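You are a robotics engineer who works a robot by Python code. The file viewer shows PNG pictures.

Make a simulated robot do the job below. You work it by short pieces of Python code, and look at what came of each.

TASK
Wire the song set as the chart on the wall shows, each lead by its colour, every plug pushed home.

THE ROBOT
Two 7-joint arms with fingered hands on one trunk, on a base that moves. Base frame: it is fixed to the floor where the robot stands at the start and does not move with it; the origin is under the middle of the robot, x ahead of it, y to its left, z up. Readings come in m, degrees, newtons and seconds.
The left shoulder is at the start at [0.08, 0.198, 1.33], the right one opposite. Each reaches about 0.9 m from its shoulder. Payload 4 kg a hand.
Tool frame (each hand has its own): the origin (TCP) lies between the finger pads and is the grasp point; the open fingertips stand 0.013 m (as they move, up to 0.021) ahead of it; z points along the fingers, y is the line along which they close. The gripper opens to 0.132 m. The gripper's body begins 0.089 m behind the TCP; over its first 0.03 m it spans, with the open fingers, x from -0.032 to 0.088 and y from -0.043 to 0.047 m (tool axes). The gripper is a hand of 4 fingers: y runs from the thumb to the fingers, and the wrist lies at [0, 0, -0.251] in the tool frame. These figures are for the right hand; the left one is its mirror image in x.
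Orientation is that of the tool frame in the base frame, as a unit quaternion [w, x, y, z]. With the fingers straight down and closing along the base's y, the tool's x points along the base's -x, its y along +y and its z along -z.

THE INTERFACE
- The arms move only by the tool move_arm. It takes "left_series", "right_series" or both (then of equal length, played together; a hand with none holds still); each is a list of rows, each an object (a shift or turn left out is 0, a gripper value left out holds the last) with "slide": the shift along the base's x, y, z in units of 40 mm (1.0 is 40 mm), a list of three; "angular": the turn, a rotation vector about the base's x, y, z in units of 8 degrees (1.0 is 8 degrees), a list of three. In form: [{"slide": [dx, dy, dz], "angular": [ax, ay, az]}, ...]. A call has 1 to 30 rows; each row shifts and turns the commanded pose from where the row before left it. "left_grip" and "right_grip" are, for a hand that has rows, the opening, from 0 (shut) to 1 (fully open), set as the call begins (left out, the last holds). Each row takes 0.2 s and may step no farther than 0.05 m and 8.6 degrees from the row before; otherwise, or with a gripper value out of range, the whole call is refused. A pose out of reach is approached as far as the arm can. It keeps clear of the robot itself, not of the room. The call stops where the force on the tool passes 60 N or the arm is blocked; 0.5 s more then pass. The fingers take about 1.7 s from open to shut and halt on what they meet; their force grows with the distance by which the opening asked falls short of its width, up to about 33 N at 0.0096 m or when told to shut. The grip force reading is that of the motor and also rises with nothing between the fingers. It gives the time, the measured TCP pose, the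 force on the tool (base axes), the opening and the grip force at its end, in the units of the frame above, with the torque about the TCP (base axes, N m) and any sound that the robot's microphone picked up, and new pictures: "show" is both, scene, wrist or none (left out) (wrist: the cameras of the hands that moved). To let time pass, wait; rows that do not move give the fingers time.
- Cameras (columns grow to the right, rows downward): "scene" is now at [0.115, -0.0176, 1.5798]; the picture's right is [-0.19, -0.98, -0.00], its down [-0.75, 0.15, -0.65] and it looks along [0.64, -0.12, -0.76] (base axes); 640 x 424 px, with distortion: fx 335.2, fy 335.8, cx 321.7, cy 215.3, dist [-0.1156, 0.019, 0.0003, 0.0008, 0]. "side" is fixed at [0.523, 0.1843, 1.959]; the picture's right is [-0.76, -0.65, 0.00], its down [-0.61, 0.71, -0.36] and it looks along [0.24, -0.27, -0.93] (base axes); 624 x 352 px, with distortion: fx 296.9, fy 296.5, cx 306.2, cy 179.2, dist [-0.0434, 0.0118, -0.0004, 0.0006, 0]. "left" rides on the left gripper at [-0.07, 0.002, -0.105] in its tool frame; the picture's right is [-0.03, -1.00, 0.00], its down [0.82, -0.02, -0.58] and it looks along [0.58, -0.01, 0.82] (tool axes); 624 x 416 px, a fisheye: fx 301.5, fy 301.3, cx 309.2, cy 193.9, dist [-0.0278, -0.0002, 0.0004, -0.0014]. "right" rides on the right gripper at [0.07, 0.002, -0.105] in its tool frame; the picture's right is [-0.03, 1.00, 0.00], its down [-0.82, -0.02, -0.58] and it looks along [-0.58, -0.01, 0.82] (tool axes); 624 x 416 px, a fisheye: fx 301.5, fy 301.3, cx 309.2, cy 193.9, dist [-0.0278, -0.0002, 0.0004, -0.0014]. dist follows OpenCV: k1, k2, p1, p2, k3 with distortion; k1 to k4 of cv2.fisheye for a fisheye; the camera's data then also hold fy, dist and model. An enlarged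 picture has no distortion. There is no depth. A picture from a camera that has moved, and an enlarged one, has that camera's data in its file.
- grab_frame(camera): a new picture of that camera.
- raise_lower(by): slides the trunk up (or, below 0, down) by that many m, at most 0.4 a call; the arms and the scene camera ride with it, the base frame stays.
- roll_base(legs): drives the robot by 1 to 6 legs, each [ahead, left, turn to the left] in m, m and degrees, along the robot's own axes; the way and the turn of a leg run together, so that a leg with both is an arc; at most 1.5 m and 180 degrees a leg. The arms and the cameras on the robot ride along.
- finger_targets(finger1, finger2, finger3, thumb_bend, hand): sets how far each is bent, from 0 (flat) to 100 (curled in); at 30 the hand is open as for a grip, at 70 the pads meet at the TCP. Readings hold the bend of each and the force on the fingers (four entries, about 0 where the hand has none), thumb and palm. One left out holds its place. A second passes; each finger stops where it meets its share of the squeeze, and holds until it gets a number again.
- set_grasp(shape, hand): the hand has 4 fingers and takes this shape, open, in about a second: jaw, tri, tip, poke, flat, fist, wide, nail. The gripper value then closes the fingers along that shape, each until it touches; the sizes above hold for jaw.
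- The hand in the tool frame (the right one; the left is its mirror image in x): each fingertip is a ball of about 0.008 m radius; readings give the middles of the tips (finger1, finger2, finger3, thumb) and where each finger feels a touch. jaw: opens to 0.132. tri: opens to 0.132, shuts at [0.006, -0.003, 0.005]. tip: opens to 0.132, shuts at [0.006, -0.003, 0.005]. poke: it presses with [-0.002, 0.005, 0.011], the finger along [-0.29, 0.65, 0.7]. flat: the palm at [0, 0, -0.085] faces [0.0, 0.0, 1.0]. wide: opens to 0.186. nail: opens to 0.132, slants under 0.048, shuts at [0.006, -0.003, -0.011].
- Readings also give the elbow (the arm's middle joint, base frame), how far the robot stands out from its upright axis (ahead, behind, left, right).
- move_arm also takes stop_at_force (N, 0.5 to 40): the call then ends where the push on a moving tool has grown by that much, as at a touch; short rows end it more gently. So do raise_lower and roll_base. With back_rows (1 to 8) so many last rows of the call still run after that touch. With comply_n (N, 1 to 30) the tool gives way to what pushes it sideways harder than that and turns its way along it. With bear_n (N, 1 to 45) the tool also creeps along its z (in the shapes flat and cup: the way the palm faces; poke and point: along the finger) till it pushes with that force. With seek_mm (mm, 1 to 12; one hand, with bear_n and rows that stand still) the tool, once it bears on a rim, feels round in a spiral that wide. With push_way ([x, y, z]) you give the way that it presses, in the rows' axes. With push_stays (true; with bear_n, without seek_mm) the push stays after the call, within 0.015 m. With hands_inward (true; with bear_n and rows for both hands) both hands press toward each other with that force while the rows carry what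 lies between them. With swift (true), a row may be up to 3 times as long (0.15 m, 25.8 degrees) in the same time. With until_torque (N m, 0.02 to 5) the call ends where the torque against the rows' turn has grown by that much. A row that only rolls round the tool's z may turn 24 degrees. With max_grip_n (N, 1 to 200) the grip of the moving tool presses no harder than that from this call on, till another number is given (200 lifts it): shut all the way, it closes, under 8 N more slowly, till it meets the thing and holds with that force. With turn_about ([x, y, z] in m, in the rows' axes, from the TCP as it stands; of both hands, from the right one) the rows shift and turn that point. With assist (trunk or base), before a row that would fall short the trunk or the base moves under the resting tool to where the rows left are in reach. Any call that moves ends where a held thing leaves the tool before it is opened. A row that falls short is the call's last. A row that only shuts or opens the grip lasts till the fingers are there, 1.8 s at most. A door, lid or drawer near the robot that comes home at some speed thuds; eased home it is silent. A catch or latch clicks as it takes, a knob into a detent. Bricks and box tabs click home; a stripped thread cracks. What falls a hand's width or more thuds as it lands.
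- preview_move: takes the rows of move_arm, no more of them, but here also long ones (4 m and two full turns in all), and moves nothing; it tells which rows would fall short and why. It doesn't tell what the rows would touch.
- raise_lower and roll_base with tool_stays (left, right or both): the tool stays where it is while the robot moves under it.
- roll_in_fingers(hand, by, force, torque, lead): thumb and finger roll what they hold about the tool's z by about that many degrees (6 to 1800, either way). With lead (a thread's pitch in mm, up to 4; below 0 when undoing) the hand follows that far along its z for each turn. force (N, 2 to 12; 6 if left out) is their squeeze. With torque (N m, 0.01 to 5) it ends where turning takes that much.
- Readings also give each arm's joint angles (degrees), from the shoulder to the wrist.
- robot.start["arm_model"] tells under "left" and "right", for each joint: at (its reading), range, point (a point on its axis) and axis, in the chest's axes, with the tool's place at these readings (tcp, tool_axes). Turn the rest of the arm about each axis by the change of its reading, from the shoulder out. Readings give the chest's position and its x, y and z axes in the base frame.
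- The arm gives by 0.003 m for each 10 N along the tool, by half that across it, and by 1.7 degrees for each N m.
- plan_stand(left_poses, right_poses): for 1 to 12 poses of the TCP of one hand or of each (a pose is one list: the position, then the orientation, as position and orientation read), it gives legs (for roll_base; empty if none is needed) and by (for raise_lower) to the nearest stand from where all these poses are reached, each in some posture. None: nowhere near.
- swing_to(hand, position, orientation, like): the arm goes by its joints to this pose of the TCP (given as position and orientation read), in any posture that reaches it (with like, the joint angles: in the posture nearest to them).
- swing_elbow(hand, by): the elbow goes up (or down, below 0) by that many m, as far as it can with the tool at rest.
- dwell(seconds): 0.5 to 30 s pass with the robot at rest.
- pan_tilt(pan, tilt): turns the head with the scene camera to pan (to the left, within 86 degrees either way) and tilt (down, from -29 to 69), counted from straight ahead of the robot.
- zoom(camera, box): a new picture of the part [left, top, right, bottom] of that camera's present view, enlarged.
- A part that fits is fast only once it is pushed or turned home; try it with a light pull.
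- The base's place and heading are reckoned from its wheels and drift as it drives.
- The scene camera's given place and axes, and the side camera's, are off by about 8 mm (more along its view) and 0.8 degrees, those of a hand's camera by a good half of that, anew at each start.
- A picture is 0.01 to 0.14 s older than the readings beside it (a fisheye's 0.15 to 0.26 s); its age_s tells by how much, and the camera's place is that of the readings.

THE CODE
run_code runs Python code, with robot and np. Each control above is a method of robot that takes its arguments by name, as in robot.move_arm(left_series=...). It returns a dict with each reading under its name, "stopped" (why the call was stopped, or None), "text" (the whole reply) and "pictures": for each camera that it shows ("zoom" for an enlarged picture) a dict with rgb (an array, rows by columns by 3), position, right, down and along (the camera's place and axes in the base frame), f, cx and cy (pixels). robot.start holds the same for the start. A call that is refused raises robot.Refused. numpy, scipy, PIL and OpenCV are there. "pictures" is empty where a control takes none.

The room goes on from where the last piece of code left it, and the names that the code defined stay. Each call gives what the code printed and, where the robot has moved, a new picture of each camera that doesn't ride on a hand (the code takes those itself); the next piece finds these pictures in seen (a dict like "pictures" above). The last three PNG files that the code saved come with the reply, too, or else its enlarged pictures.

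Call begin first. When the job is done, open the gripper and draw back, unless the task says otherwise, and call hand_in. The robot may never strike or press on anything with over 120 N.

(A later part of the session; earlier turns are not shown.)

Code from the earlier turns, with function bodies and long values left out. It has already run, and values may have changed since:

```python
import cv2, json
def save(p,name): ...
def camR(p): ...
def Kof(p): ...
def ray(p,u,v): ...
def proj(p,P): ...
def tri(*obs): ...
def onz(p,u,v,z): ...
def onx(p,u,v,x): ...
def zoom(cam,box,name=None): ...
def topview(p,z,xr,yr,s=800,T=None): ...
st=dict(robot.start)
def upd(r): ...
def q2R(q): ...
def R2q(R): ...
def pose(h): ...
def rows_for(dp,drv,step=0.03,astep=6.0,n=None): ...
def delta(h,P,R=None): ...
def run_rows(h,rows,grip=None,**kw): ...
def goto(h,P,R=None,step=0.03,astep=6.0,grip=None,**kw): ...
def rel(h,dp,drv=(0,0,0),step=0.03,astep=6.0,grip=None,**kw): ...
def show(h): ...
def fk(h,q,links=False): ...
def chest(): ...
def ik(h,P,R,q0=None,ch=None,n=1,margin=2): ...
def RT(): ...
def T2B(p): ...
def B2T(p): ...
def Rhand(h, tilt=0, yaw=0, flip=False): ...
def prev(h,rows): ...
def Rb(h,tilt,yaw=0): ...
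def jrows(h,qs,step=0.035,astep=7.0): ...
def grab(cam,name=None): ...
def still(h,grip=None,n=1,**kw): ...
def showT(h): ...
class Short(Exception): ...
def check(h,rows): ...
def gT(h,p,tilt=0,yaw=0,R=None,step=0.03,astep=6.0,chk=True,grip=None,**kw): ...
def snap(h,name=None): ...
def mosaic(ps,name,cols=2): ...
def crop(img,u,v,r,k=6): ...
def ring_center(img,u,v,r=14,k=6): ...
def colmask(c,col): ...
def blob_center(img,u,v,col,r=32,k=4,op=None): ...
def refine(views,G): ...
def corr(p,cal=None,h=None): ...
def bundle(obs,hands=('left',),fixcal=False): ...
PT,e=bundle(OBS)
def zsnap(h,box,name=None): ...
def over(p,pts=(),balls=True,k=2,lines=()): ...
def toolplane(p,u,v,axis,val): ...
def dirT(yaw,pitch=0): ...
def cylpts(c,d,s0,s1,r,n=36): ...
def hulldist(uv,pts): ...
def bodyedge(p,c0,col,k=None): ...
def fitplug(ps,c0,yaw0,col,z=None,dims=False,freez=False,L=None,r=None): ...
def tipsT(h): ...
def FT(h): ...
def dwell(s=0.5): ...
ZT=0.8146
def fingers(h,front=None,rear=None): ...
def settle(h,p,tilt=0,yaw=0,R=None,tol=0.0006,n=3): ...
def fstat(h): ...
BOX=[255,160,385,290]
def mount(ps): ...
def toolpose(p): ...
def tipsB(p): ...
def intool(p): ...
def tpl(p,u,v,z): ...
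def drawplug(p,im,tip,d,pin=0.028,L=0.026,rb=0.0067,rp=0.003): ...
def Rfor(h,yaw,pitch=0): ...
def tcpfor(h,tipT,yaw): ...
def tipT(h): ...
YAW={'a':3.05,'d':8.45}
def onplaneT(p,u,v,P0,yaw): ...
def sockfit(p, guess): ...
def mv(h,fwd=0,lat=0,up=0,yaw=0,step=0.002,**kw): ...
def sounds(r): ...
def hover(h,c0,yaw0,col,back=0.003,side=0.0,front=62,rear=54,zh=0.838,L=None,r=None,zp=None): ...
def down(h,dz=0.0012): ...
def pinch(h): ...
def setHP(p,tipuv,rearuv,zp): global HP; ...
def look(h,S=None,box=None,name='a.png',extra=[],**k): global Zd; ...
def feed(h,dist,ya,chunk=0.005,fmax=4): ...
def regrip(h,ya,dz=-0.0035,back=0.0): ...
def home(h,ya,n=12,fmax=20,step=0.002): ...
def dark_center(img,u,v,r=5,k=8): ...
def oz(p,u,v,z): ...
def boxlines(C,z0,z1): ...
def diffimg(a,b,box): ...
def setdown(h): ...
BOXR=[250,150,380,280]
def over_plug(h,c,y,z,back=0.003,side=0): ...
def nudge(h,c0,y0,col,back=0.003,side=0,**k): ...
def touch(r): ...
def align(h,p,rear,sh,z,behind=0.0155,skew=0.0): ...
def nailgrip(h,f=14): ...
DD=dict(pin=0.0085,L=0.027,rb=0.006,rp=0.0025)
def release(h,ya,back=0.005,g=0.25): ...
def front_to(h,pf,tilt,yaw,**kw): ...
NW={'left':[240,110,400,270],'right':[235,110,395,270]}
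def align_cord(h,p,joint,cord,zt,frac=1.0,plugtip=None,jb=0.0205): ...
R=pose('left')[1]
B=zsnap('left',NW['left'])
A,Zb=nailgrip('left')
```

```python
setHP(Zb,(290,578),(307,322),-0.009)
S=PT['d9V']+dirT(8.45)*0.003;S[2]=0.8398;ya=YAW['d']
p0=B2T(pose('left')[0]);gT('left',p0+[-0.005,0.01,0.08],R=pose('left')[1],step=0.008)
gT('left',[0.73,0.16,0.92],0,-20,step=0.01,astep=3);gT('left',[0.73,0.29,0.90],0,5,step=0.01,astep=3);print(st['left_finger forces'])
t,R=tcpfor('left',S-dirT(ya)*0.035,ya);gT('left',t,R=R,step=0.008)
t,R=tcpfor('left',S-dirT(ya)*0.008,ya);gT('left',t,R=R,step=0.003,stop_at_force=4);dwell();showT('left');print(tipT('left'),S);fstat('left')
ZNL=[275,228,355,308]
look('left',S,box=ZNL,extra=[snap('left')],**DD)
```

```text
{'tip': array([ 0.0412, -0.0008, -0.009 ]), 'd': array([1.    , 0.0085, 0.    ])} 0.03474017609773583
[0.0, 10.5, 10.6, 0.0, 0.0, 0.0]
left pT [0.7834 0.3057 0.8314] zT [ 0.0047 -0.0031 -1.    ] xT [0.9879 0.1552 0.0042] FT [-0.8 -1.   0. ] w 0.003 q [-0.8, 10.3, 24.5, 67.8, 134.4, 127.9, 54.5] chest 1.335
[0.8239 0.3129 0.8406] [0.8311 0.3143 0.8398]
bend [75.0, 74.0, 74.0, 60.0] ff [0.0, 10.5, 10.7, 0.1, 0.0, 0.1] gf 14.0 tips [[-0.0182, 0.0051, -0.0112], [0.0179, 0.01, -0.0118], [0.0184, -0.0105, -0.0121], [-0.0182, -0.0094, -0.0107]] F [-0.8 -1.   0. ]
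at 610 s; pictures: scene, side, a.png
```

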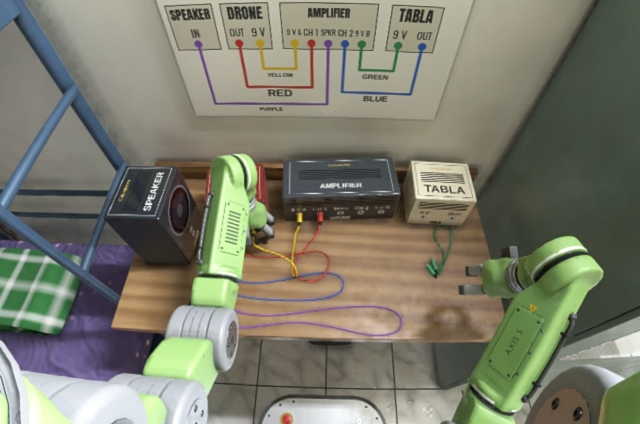

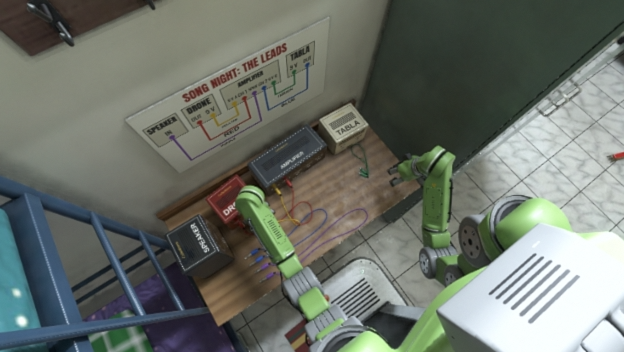

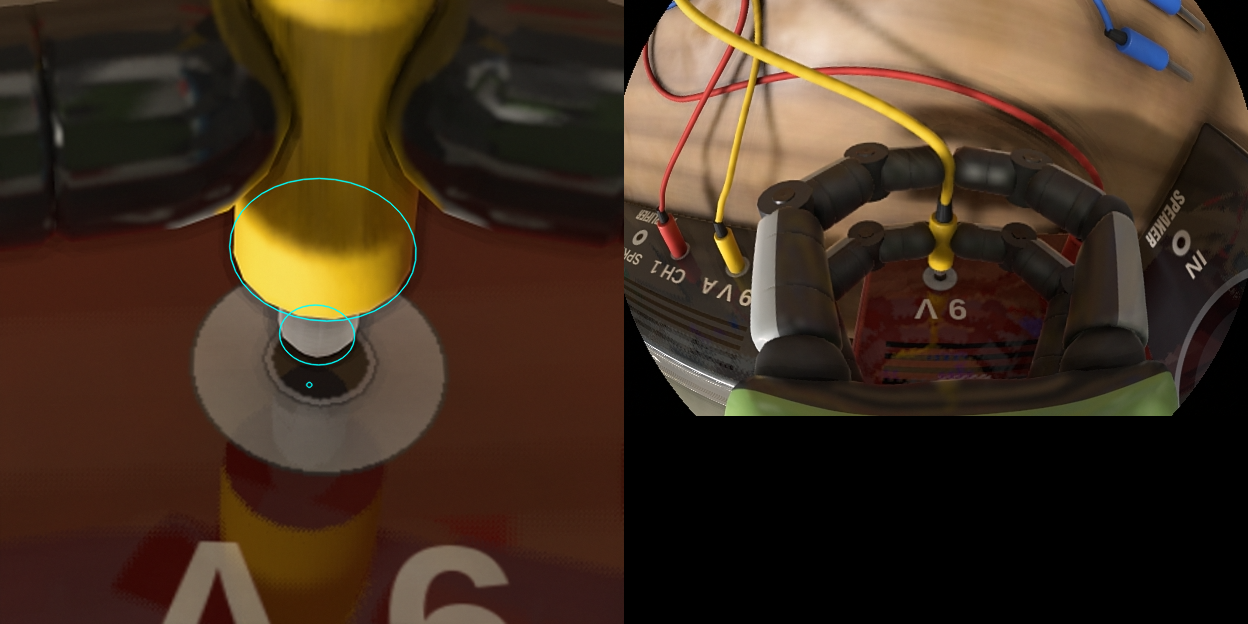

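```python
def home(h,ya,n=12,fmax=20,step=0.002,fend=12):
    snapped=False;t0=tipT(h)
    for i in range(n):
        r=mv(h,step,0,0,ya,step=0.001,stop_at_force=15);r2=dwell();f=FT(h);s=[l for x in(r,r2) for l in x['text'].split('\n') if 'heard' in l]
        print('%.1f'%((tipT(h)-t0)@dirT(ya)*1e3),f,st[h+'_finger forces'][1:3],s)
        snapped|=any('snap' in l or 'click' in l for l in s)
        if r['stopped'] or f@dirT(ya)<-fmax or (snapped and f@dirT(ya)<-fend): break
    return snapped
mv('left',0,0.0003,0.0001,ya);feed('left',0.0075,ya,chunk=0.0025,fmax=3.5);A=zsnap('left',ZNL)
still('left',0.0,n=3,max_grip_n=24)
home('left',ya,n=10,fmax=11,step=0.0012,fend=8.5);look('left',None,box=[265,200,375,310],extra=[A],**DD)
```

```text
[0.8262 0.3134 0.8401] [-0.3  1.   0.8] [10.6, 11.2]
[0.8292 0.3144 0.8402] [-2.2  0.  -0.4] [10.9, 11.7]
[0.8294 0.3137 0.8406] [-4.3  0.5  0.7] [10.8, 11.9]
2.6 [-4.5 -1.6 -0.5] [19.2, 19.4] []
0.9 [-6.   0.9 -0.7] [19.2, 20.4] []
1.2 [-8.4 -0.8  0.3] [19.6, 20.3] []
4.6 [-5.4  0.  -0.7] [19.7, 20.7] []
6.9 [-5.9 -1.5 -1.7] [20.2, 20.6] []
6.9 [-5.4 -1.  -0.9] [20.2, 20.2] ['heard: snap']
6.8 [-5.8 -1.9 -0.3] [20.2, 20.2] []
7.3 [-9.  -1.3  0.7] [20.2, 20.3] []
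at 625 s; pictures: scene, side, a.png
```

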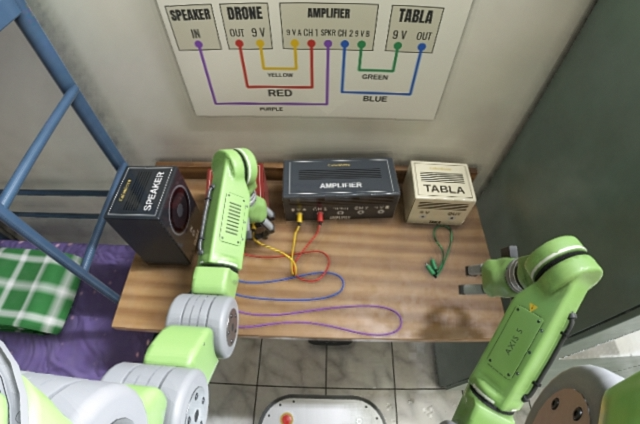

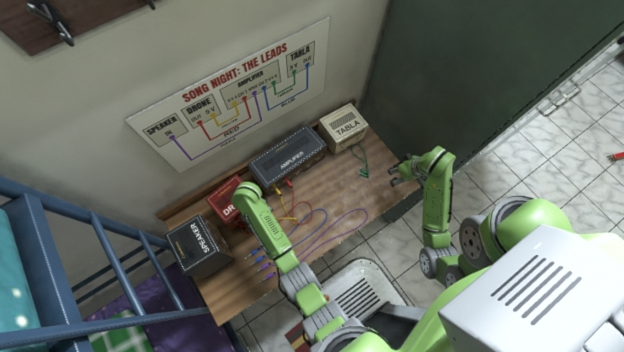

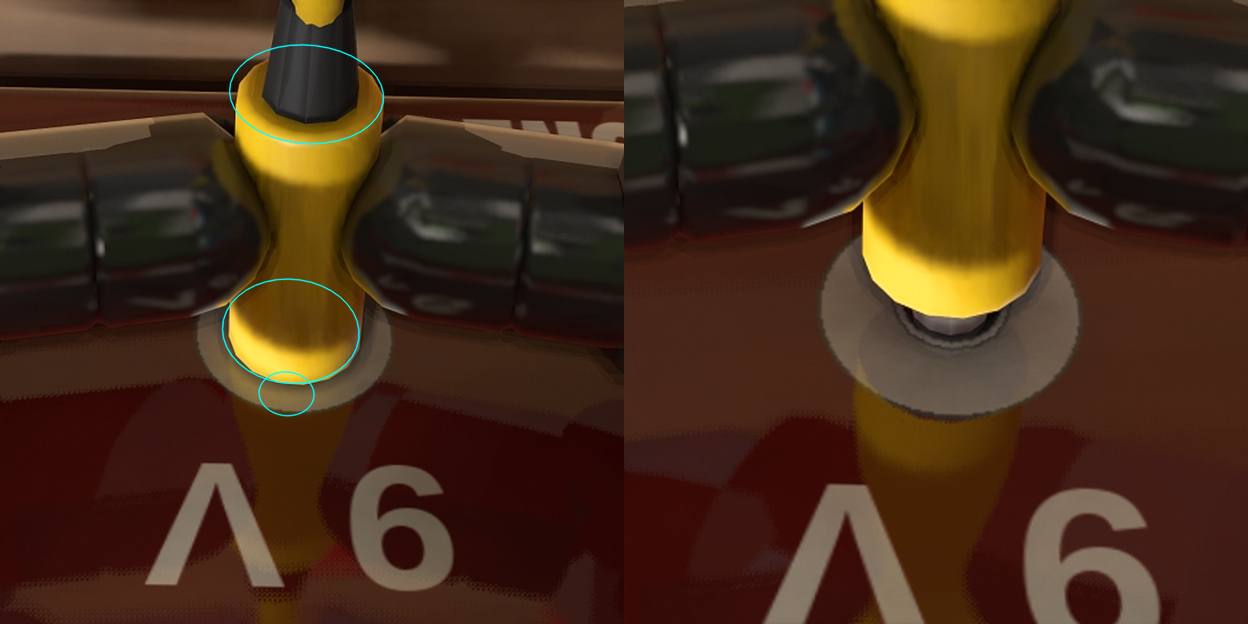

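```python
mv('left',-0.004,0,0,ya);dwell();print(FT('left'));still('left',0.28,n=4);dwell();A=snap('left')
mv('left',-0.003,0,0.02,ya,step=0.004,stop_at_force=3);dwell();B=snap('left');mosaic([A,B],'a.png')
```

```text
[-1.3 -2.2 -1.1]
at 630 s; pictures: scene, side, a.png
```

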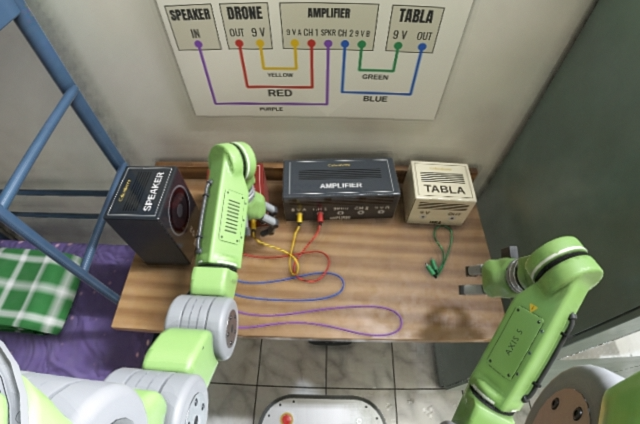

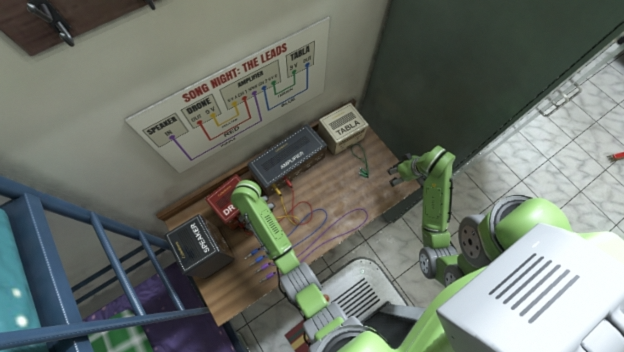

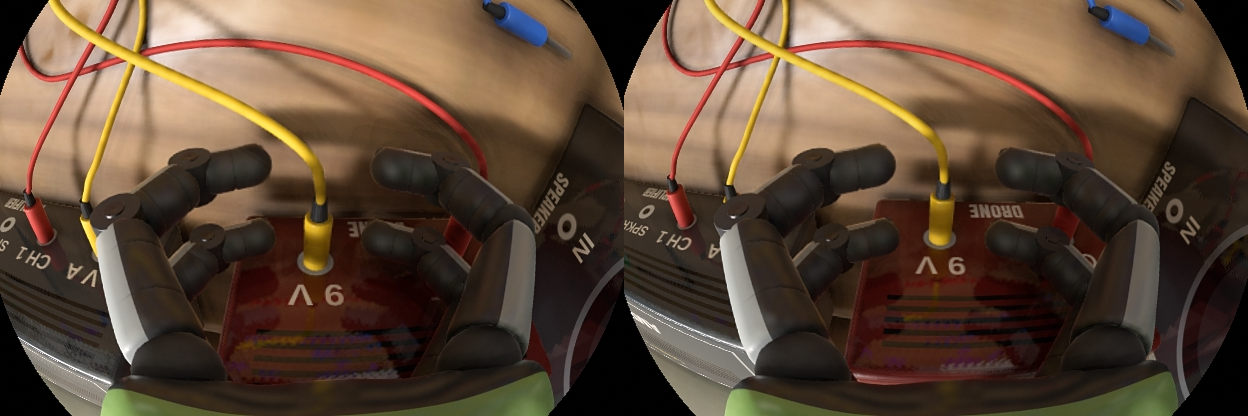

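```python
mv('left',-0.01,0,0.07,ya,step=0.01,stop_at_force=5);gT('left',[0.66,0.36,0.96],20,0)
upd(robot.set_grasp(shape='jaw',hand='right'))
gT('right',[0.72,-0.17,0.89],0,20);dwell();A=snap('right');B=zsnap('right',[230,20,390,180]);showT('right')
mosaic([A,B],'a.png')
```

```text
right pT [ 0.7209 -0.1707  0.8889] zT [-0.0025  0.0013 -1.    ] xT [-0.9408 -0.339   0.0019] FT [-0.  -0.2 -0.2] w 0.1316 q [12.6, -4.7, 42.6, 74.8, 119.6, 148.4, -3.3] chest 1.334
at 638 s; pictures: scene, side, a.png
```

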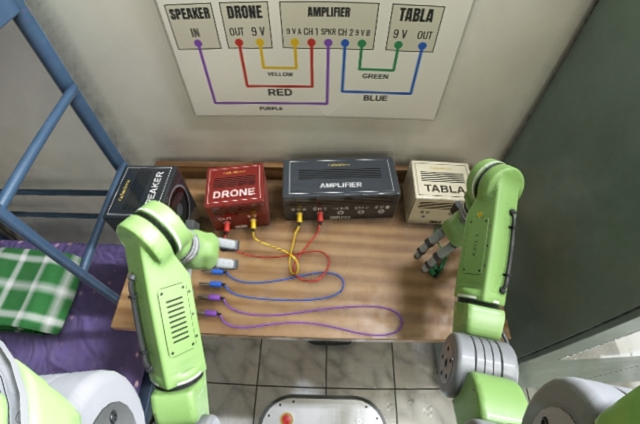

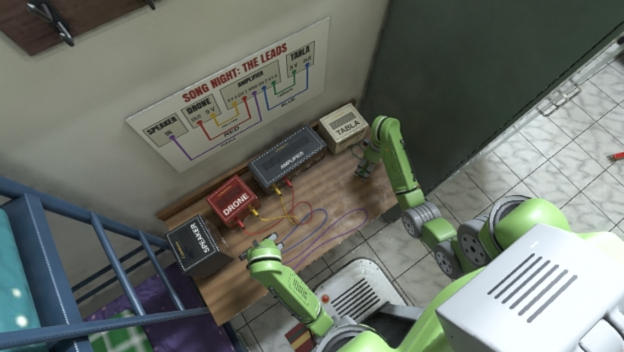

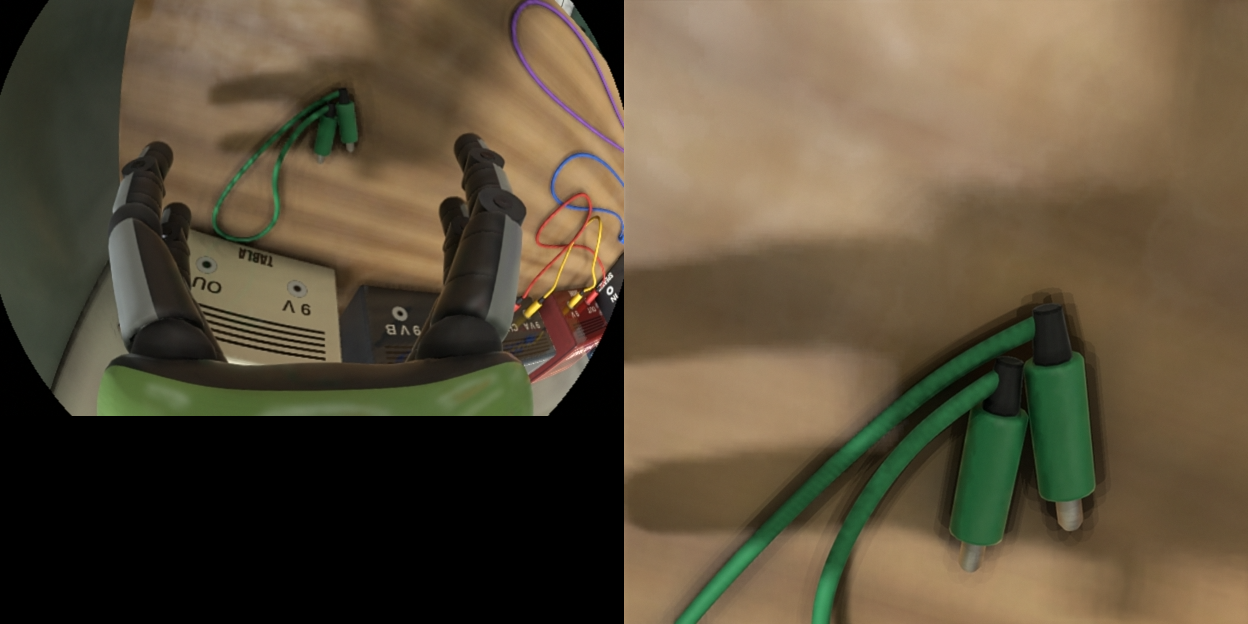

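```python
def topT(p,z,ur,vr,s=3000,grid=0.02):
    q=corr(p) if 'hand' in p else p
    W=int((vr[1]-vr[0])*s);H=int((ur[1]-ur[0])*s);jj,ii=np.meshgrid(np.arange(W),np.arange(H))
    P=T2B(np.c_[(ur[1]-ii/s).ravel(),(vr[1]-jj/s).ravel(),np.full(W*H,z)])
    uv=proj(q,P).reshape(H,W,2).astype(np.float32);im=cv2.remap(np.asarray(p['rgb']).astype(np.uint8),uv[...,0],uv[...,1],cv2.INTER_CUBIC);ov=im.copy()
    for x in np.arange(np.ceil(ur[0]/grid)*grid,ur[1],grid):
        i=int((ur[1]-x)*s);cv2.line(ov,(0,i),(W,i),(255,255,255),1);cv2.putText(im,'%.2f'%x,(0,i-2),0,0.4,(255,255,255),1);cv2.putText(ov,'%.2f'%x,(0,i-2),0,0.4,(255,255,255),1)
    for y in np.arange(np.ceil(vr[0]/grid)*grid,vr[1],grid):
        j=int((vr[1]-y)*s);cv2.line(ov,(j,0),(j,H),(255,255,255),1);cv2.putText(im,'%.2f'%y,(j+2,10),0,0.4,(255,255,255),1);cv2.putText(ov,'%.2f'%y,(j+2,10),0,0.4,(255,255,255),1)
    return cv2.addWeighted(im,0.7,ov,0.3,0)
mosaic([topT(A,0.805,(0.63,0.87),(-0.28,-0.06))],'a.png',1)
```

```text
at 638 s; pictures: a.png
```

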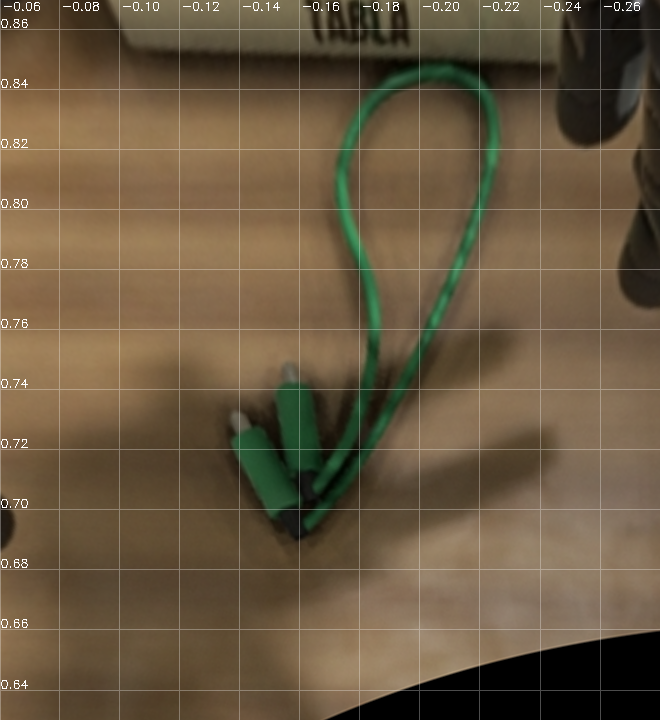

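```python
def onefinger(h,i=2):
    upd(robot.set_grasp(shape='nail',hand=h));still(h,0.3,n=5)
    upd(robot.finger_targets(hand=h,**{('finger2' if i==1 else 'finger3'):66}));dwell();print(st[h+'_fingertips'])
def tip_to(h,i,pf,tilt,yaw,**kw):
    R=Rhand(h,tilt,yaw);return gT(h,np.array(pf)-B2T(R@np.array(st[h+'_fingertips'][i])),R=R,**kw)
onefinger('right',2)
tip_to('right',2,[0.776,-0.198,0.835],0,0,step=0.015);dwell();print(tipsT('right'))
def touchdown(h,up=0.0005):
    r=rel(h,[0,0,-0.035],step=0.0015,stop_at_force=3);rel(h,[0,0,up]);dwell();print('tips z',tipsT(h)[:,2],FT(h))
touchdown('right');ps=[snap('right')]
for d_ in([-0.05,0.008],[-0.03,0.006],[-0.06,0.008]):
    r=rel('right',T2B([*d_,0]),step=0.004,stop_at_force=5);ps.append(snap('right'))
rel('right',[0,0,0.06],step=0.01);still('right',1.0,n=5);A=snap('right')
mosaic(ps+[topT(A,0.805,(0.58,0.86),(-0.30,-0.04),s=2200)],'a.png')
```

```text
[[0.0179, 0.028, -0.0112], [-0.0179, 0.0287, -0.011], [-0.0186, -0.0099, 0.0006], [0.018, -0.0278, -0.01]]
[[ 0.7402 -0.1608  0.8457]
 [ 0.776  -0.1601  0.8453]
 [ 0.7763 -0.2041  0.8289]
 [ 0.7402 -0.2166  0.8445]]
STOPPED: stopped in row 17 (right hand): the force on the tool changed by as much as was asked; the commanded pose now lies on the row's line, as far along as the tool got
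tips z [0.827  0.8266 0.8102 0.8258] [ 0.  -0.4  0.1]
at 664 s; pictures: scene, side, a.png
```

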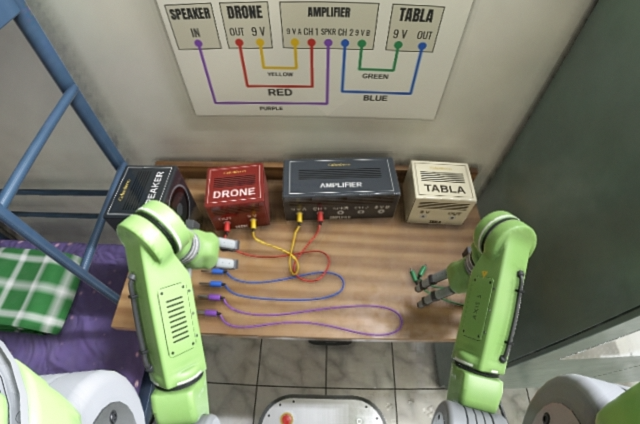

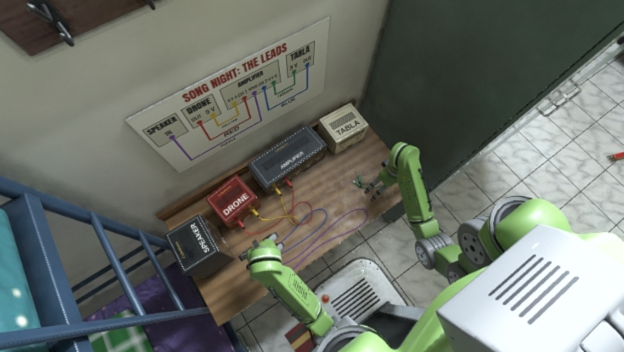

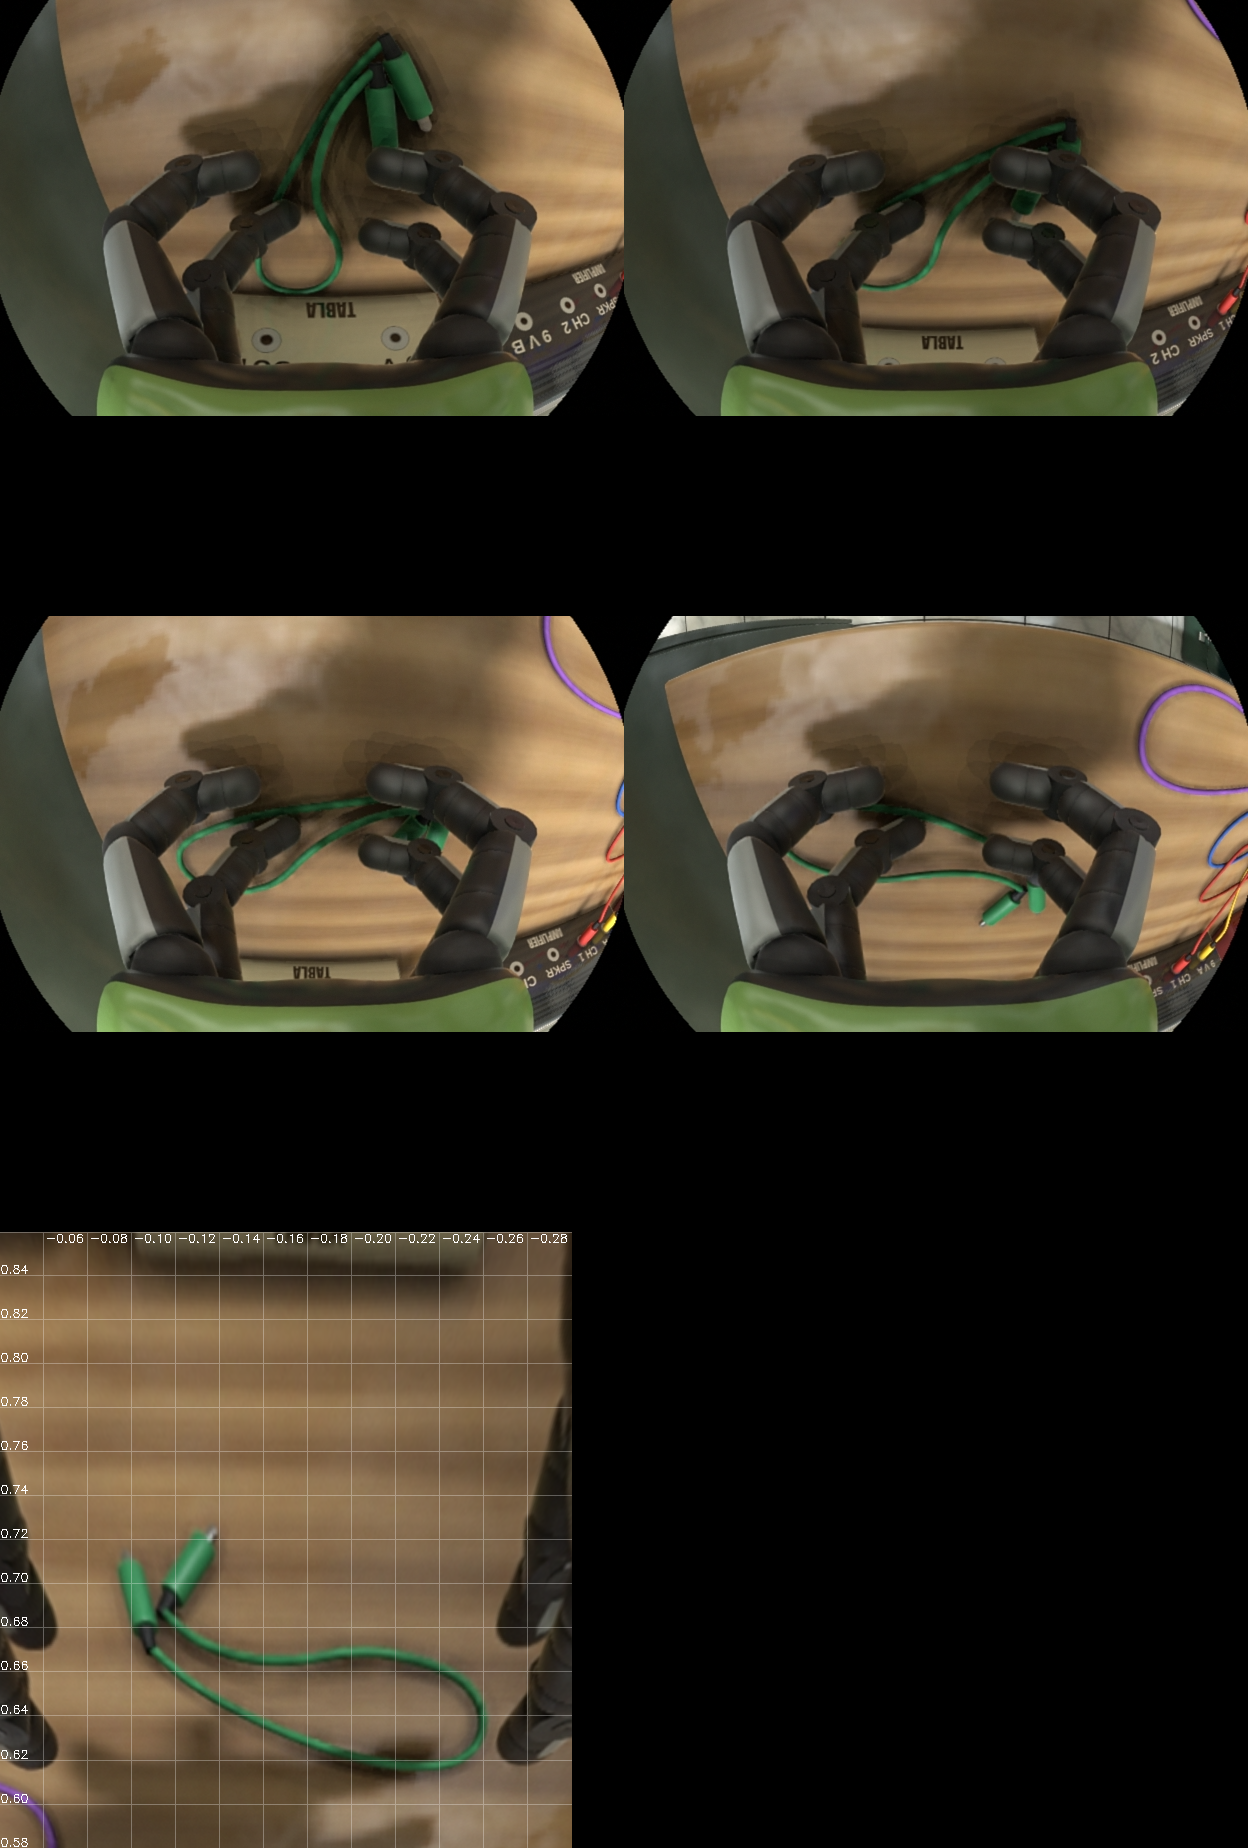

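```python
gT('right',[0.71,-0.14,0.88],0,80,grip=0.3);onefinger('right',2);dwell()
tip_to('right',2,[0.724,-0.117,0.835],0,80,step=0.015);dwell();print(tipsT('right'))
touchdown('right',0.001);ps=[snap('right')]
for d_ in([-0.012,0.004],[-0.008,0.03],[-0.012,0.02]):
    r=rel('right',T2B([*d_,0]),step=0.003,stop_at_force=5)
ps.append(snap('right'))
rel('right',[0,0,0.05],step=0.01);still('right',1.0,n=5);dwell();A=snap('right')
mosaic(ps+[topT(A,0.805,(0.60,0.78),(-0.22,-0.02),s=2300),A],'a.png')
```

```text
[[0.019, 0.0285, -0.011], [-0.0182, 0.028, -0.0111], [-0.0179, -0.0096, 0.0015], [0.0188, -0.0278, -0.0112]]
[[ 0.6776 -0.1478  0.8511]
 [ 0.6845 -0.1112  0.8512]
 [ 0.7249 -0.1182  0.8348]
 [ 0.7331 -0.1573  0.8515]]
STOPPED: stopped in row 20 (right hand): the force on the tool changed by as much as was asked; the commanded pose now lies on the row's line, as far along as the tool got
tips z [0.8266 0.8267 0.8106 0.827 ] [-0.1 -0.8  0.4]
at 691 s; pictures: scene, side, a.png
```

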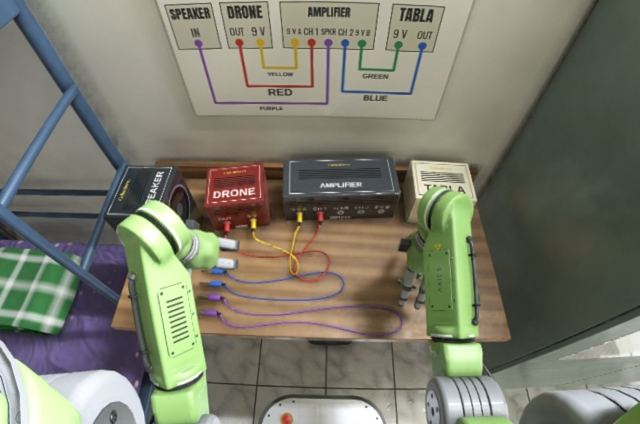

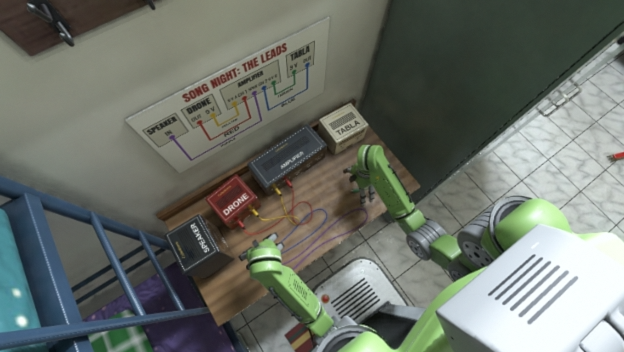

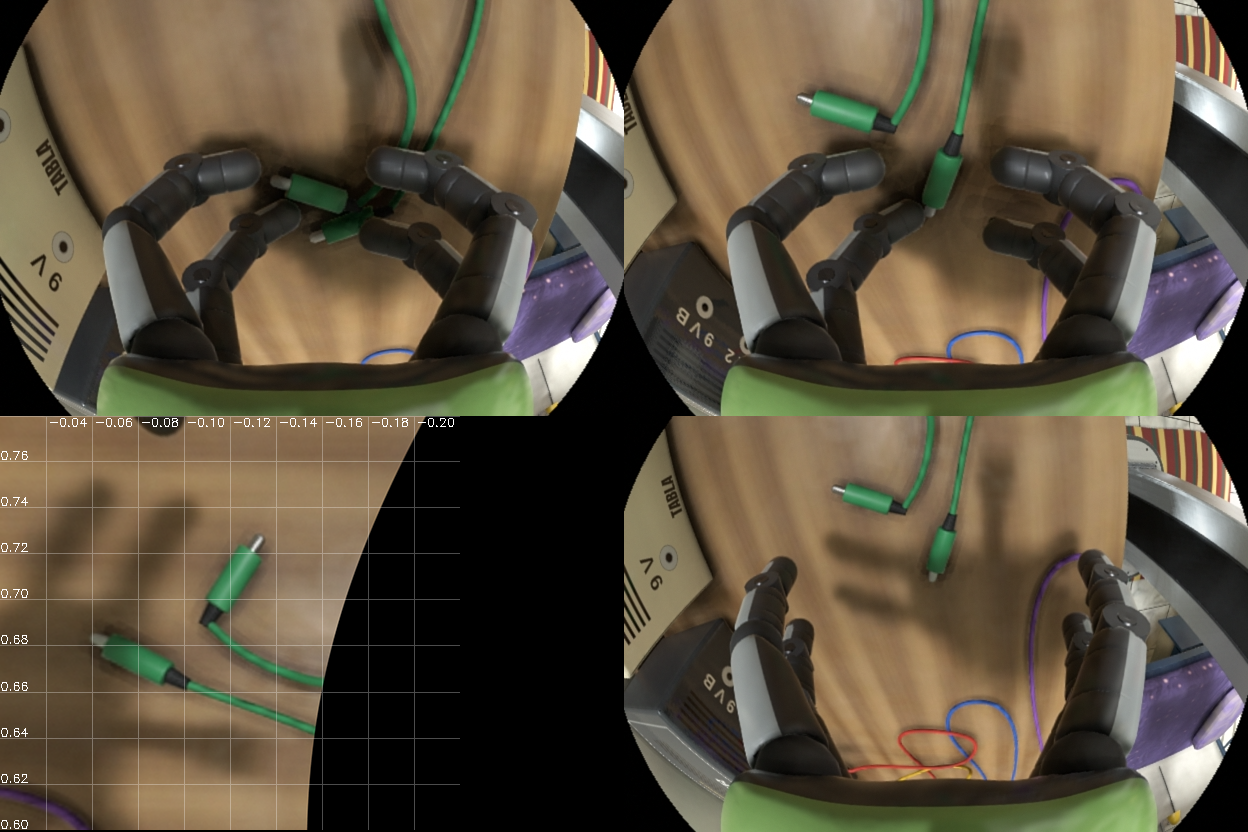

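```python
def mixed(h,front=62,g=0.3):
    upd(robot.set_grasp(shape='nail',hand=h));still(h,g,n=5);fingers(h,front=front-4);fingers(h,front=front);dwell();print(st[h+'_fingertips'])
mixed('right',62)
c0=np.array([0.673,-0.080,0.8065]);y0=67
gT('right',over_plug('right',c0,y0,0.832),0,y0,step=0.008,stop_at_force=4);dwell();B=zsnap('right',NW['right']);showT('right')
mosaic([over(B,[c0],k=1)],'a.png',1)
```

```text
[[0.0179, 0.027, -0.0107], [-0.018, 0.0212, 0.005], [-0.0178, -0.0217, 0.0047], [0.0182, -0.0279, -0.0113]]
right pT [ 0.6629 -0.099   0.8315] zT [-0.0002 -0.0028 -1.    ] xT [-0.3973 -0.9177  0.0027] FT [-0.2  0.4  0.2] w 0.0403 q [2.8, -19.8, 43.2, 82.3, 130.0, 133.9, -29.4] chest 1.333
at 700 s; pictures: scene, side, a.png
```

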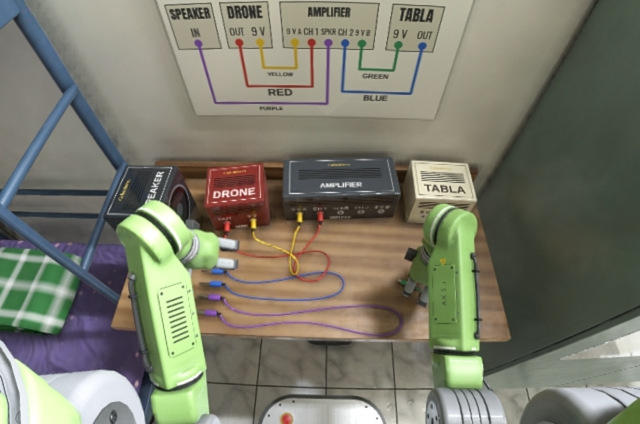

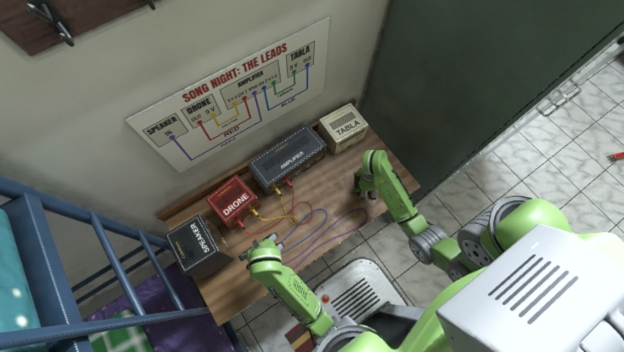

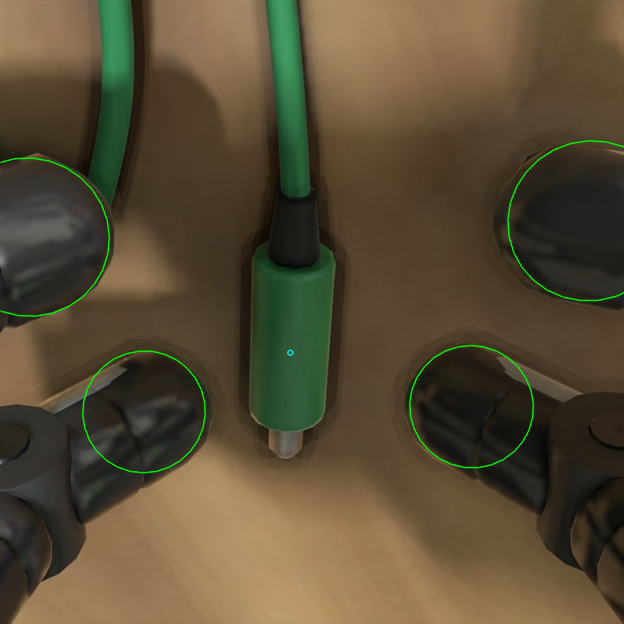

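```python
def jawgrip(h,near=67,fin=72):
    r=rel(h,[0,0,ZT+0.001-pose(h)[0][2]],step=0.002,stop_at_force=4);dwell()
    fingers(h,front=65);fingers(h,front=near);print(st[h+'_fingertips'][1:3],st[h+'_finger forces'][1:3])
    for i in range(5):
        dwell()
        if FT(h)[2]>2.5: break
        rel(h,[0,0,-0.0008])
    r=fingers(h,front=fin);r=dwell();touch(r);fstat(h);print('z',pose(h)[0][2])
    A=zsnap(h,BOXR if h=='right' else BOX);rel(h,[0,0,0.015],step=0.004);r=dwell();touch(r);fstat(h);return A,zsnap(h,BOXR if h=='right' else BOX)
align('right',B,(294,259),(288,412),0.025,behind=0.0165)
A,Zb=jawgrip('right');mosaic([over(A,k=1),over(Zb,k=1)],'a.png')
```

```text
len 0.02781497253383802 turn -3.2 shift [ 0.0015 -0.0001  0.    ]
[[-0.0179, 0.0119, 0.0051], [-0.0178, -0.0128, 0.0057]] [0.1, 0.1]
['right_touch: [-, [-0.0177, 0.0063, 0.007], [-0.0187, -0.0075, 0.0086], -]']
bend [62.0, 68.0, 68.0, 42.0] ff [0.0, 6.4, 7.6, 0.0, 0.0, 0.0] gf 6.8 tips [[0.0186, 0.0285, -0.0108], [-0.0179, 0.0102, 0.0067], [-0.0179, -0.0108, 0.0059], [0.0182, -0.0279, -0.0113]] F [-1.3 -0.3  5.2]
z 0.8155
['right_touch: [-, [-0.0174, 0.0053, 0.0076], [-0.0181, -0.0065, 0.0085], -]']
bend [62.0, 68.0, 67.0, 43.0] ff [0.0, 4.5, 4.7, 0.1, 0.1, 0.1] gf 4.8 tips [[0.0186, 0.0285, -0.0108], [-0.0169, 0.01, 0.0061], [-0.0183, -0.0123, 0.0063], [0.0182, -0.0279, -0.0113]] F [-0.6 -0.1 -0.6]
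at 714 s; pictures: scene, side, a.png
```

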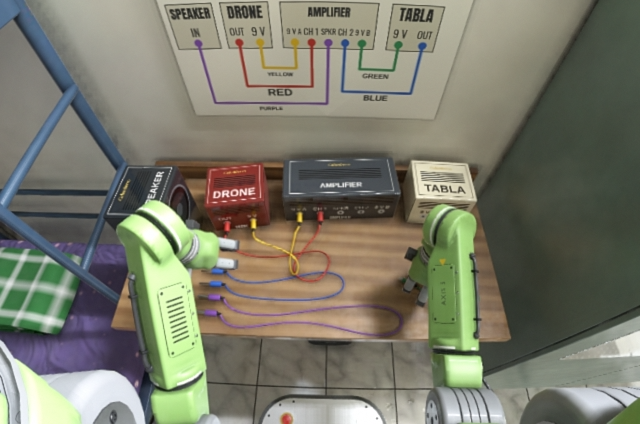

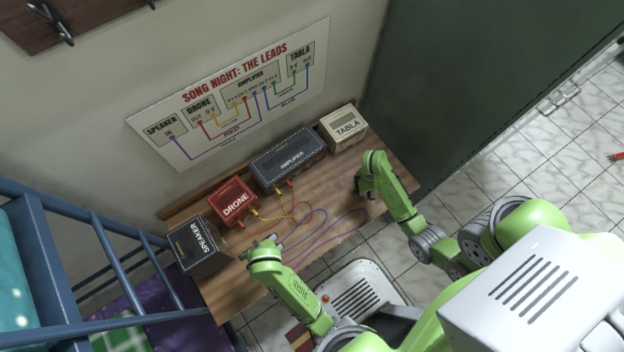

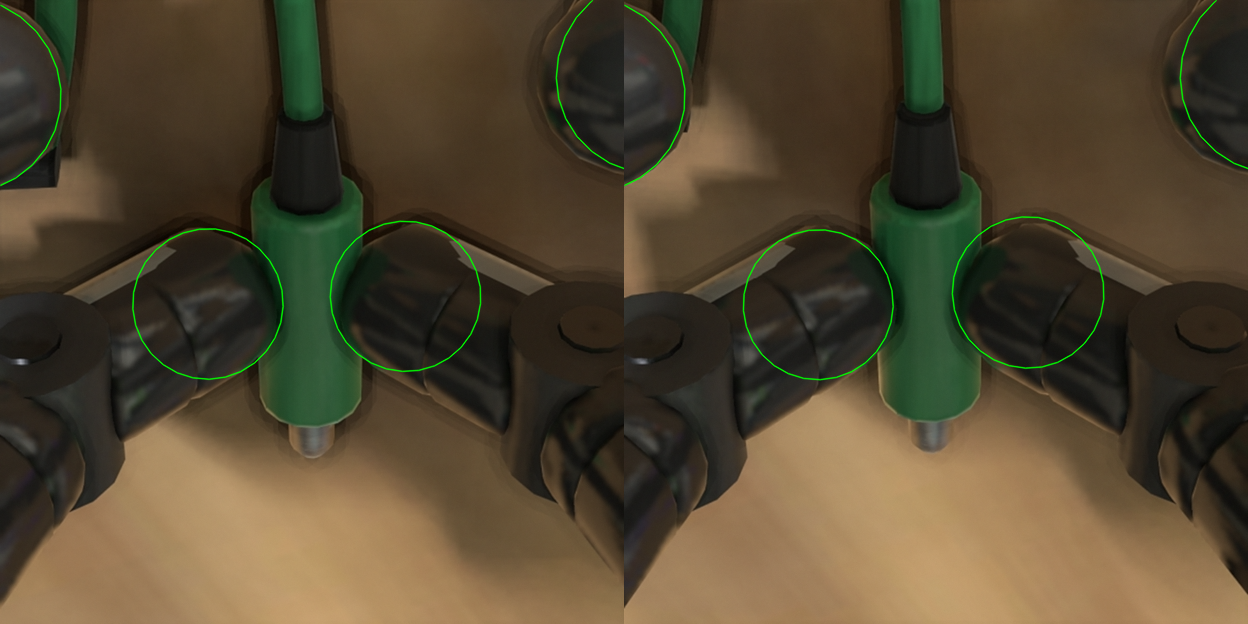

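```python
rel('right',[0,0,-0.008],step=0.004)
mv('right',0.07,0,0,62,step=0.006);print(st['right_finger forces'])
r=rel('right',[0,0,-0.012],step=0.0015,stop_at_force=3);fingers('right',front=60);rel('right',[0,0,0.02],step=0.005)
upd(robot.set_grasp(shape='nail',hand='right'));still('right',0.18,n=6)
rel('right',[0,0,0.815-pose('right')[0][2]],step=0.004,stop_at_force=4);dwell();showT('right')
B=zsnap('right',NW['right']);mosaic([over(B,k=1),snap('right')],'a.png')
```

```text
[0.0, 4.3, 4.7, 0.0, 0.1, 0.1]
STOPPED: stopped in row 6 (right hand): the force on the tool changed by as much as was asked; the commanded pose now lies on the row's line, as far along as the tool got
right pT [ 0.697  -0.0371  0.8144] zT [-0.0034 -0.0053 -1.    ] xT [-0.4475 -0.8942  0.0063] FT [-0.4  0.4  0.1] w 0.0229 q [-6.8, -9.9, 36.1, 76.6, 133.0, 129.5, -13.6] chest 1.333
at 727 s; pictures: scene, side, a.png
```

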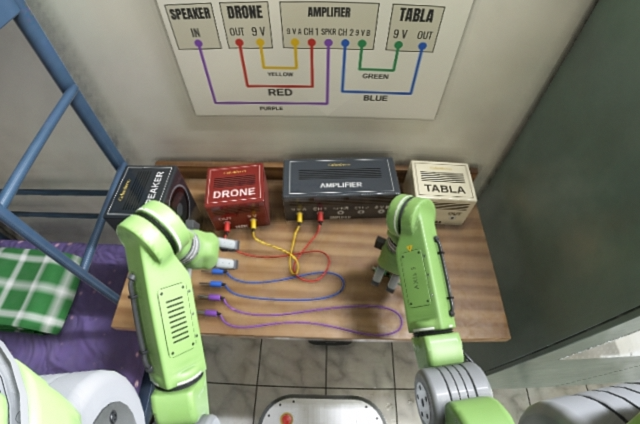

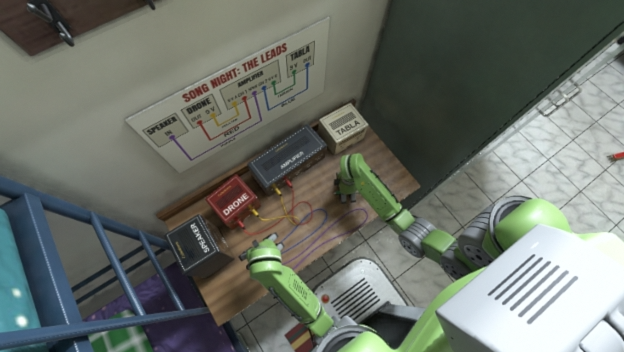

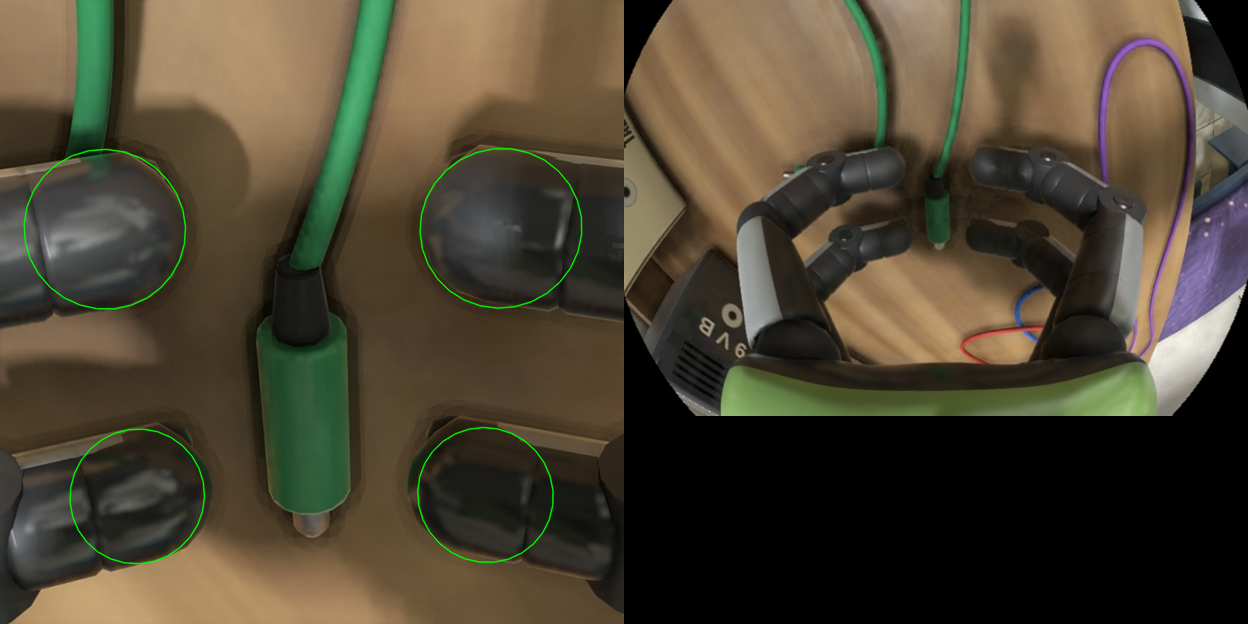

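```python
rel('right',[0,0,0.018],step=0.006)
align('right',B,(302,331),(310,493),0.0079,behind=0.0165)
still('right',0.3,n=4);fingers('right',front=58);fingers('right',front=63)
def jawgrip2(h,dz=0.001):
    down(h,dz)
    for b in(65,70): fingers(h,front=b)
    r=dwell();touch(r);fstat(h);print('z',pose(h)[0][2])
    A=zsnap(h,BOXR if h=='right' else BOX);rel(h,[0,0,0.015],step=0.004);r=dwell();touch(r);fstat(h);return A,zsnap(h,BOXR if h=='right' else BOX)
A,Zb=jawgrip2('right',0.0008);mosaic([over(A,k=1),over(Zb,k=1)],'a.png')
```

```text
len 0.02838468450416793 turn 1.2 shift [0.0014 0.0009 0.    ]
down z 0.8155 [-0.3  0.   0.3] [0.0, 0.0, 0.0, 0.1, 0.0, 0.1]
['right_touch: [-, [-0.0176, 0.0048, 0.0087], [-0.0187, -0.0054, 0.0081], -]']
bend [62.0, 68.0, 68.0, 44.0] ff [0.0, 7.6, 7.6, 0.1, 0.1, 0.0] gf 7.5 tips [[0.0179, 0.028, -0.0114], [-0.0178, 0.0117, 0.0068], [-0.0178, -0.0104, 0.006], [0.0191, -0.0281, -0.0112]] F [-0.6 -0.8  1.9]
z 0.816
['right_touch: [-, [-0.0184, 0.005, 0.0074], [-0.018, -0.0063, 0.0073], -]']
bend [62.0, 68.0, 68.0, 44.0] ff [0.0, 7.0, 6.9, 0.0, 0.0, 0.1] gf 7.5 tips [[0.0179, 0.028, -0.0114], [-0.0178, 0.0117, 0.0068], [-0.0178, -0.0104, 0.006], [0.0191, -0.0281, -0.0112]] F [ 0.1  0.  -0.6]
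at 740 s; pictures: scene, side, a.png
```

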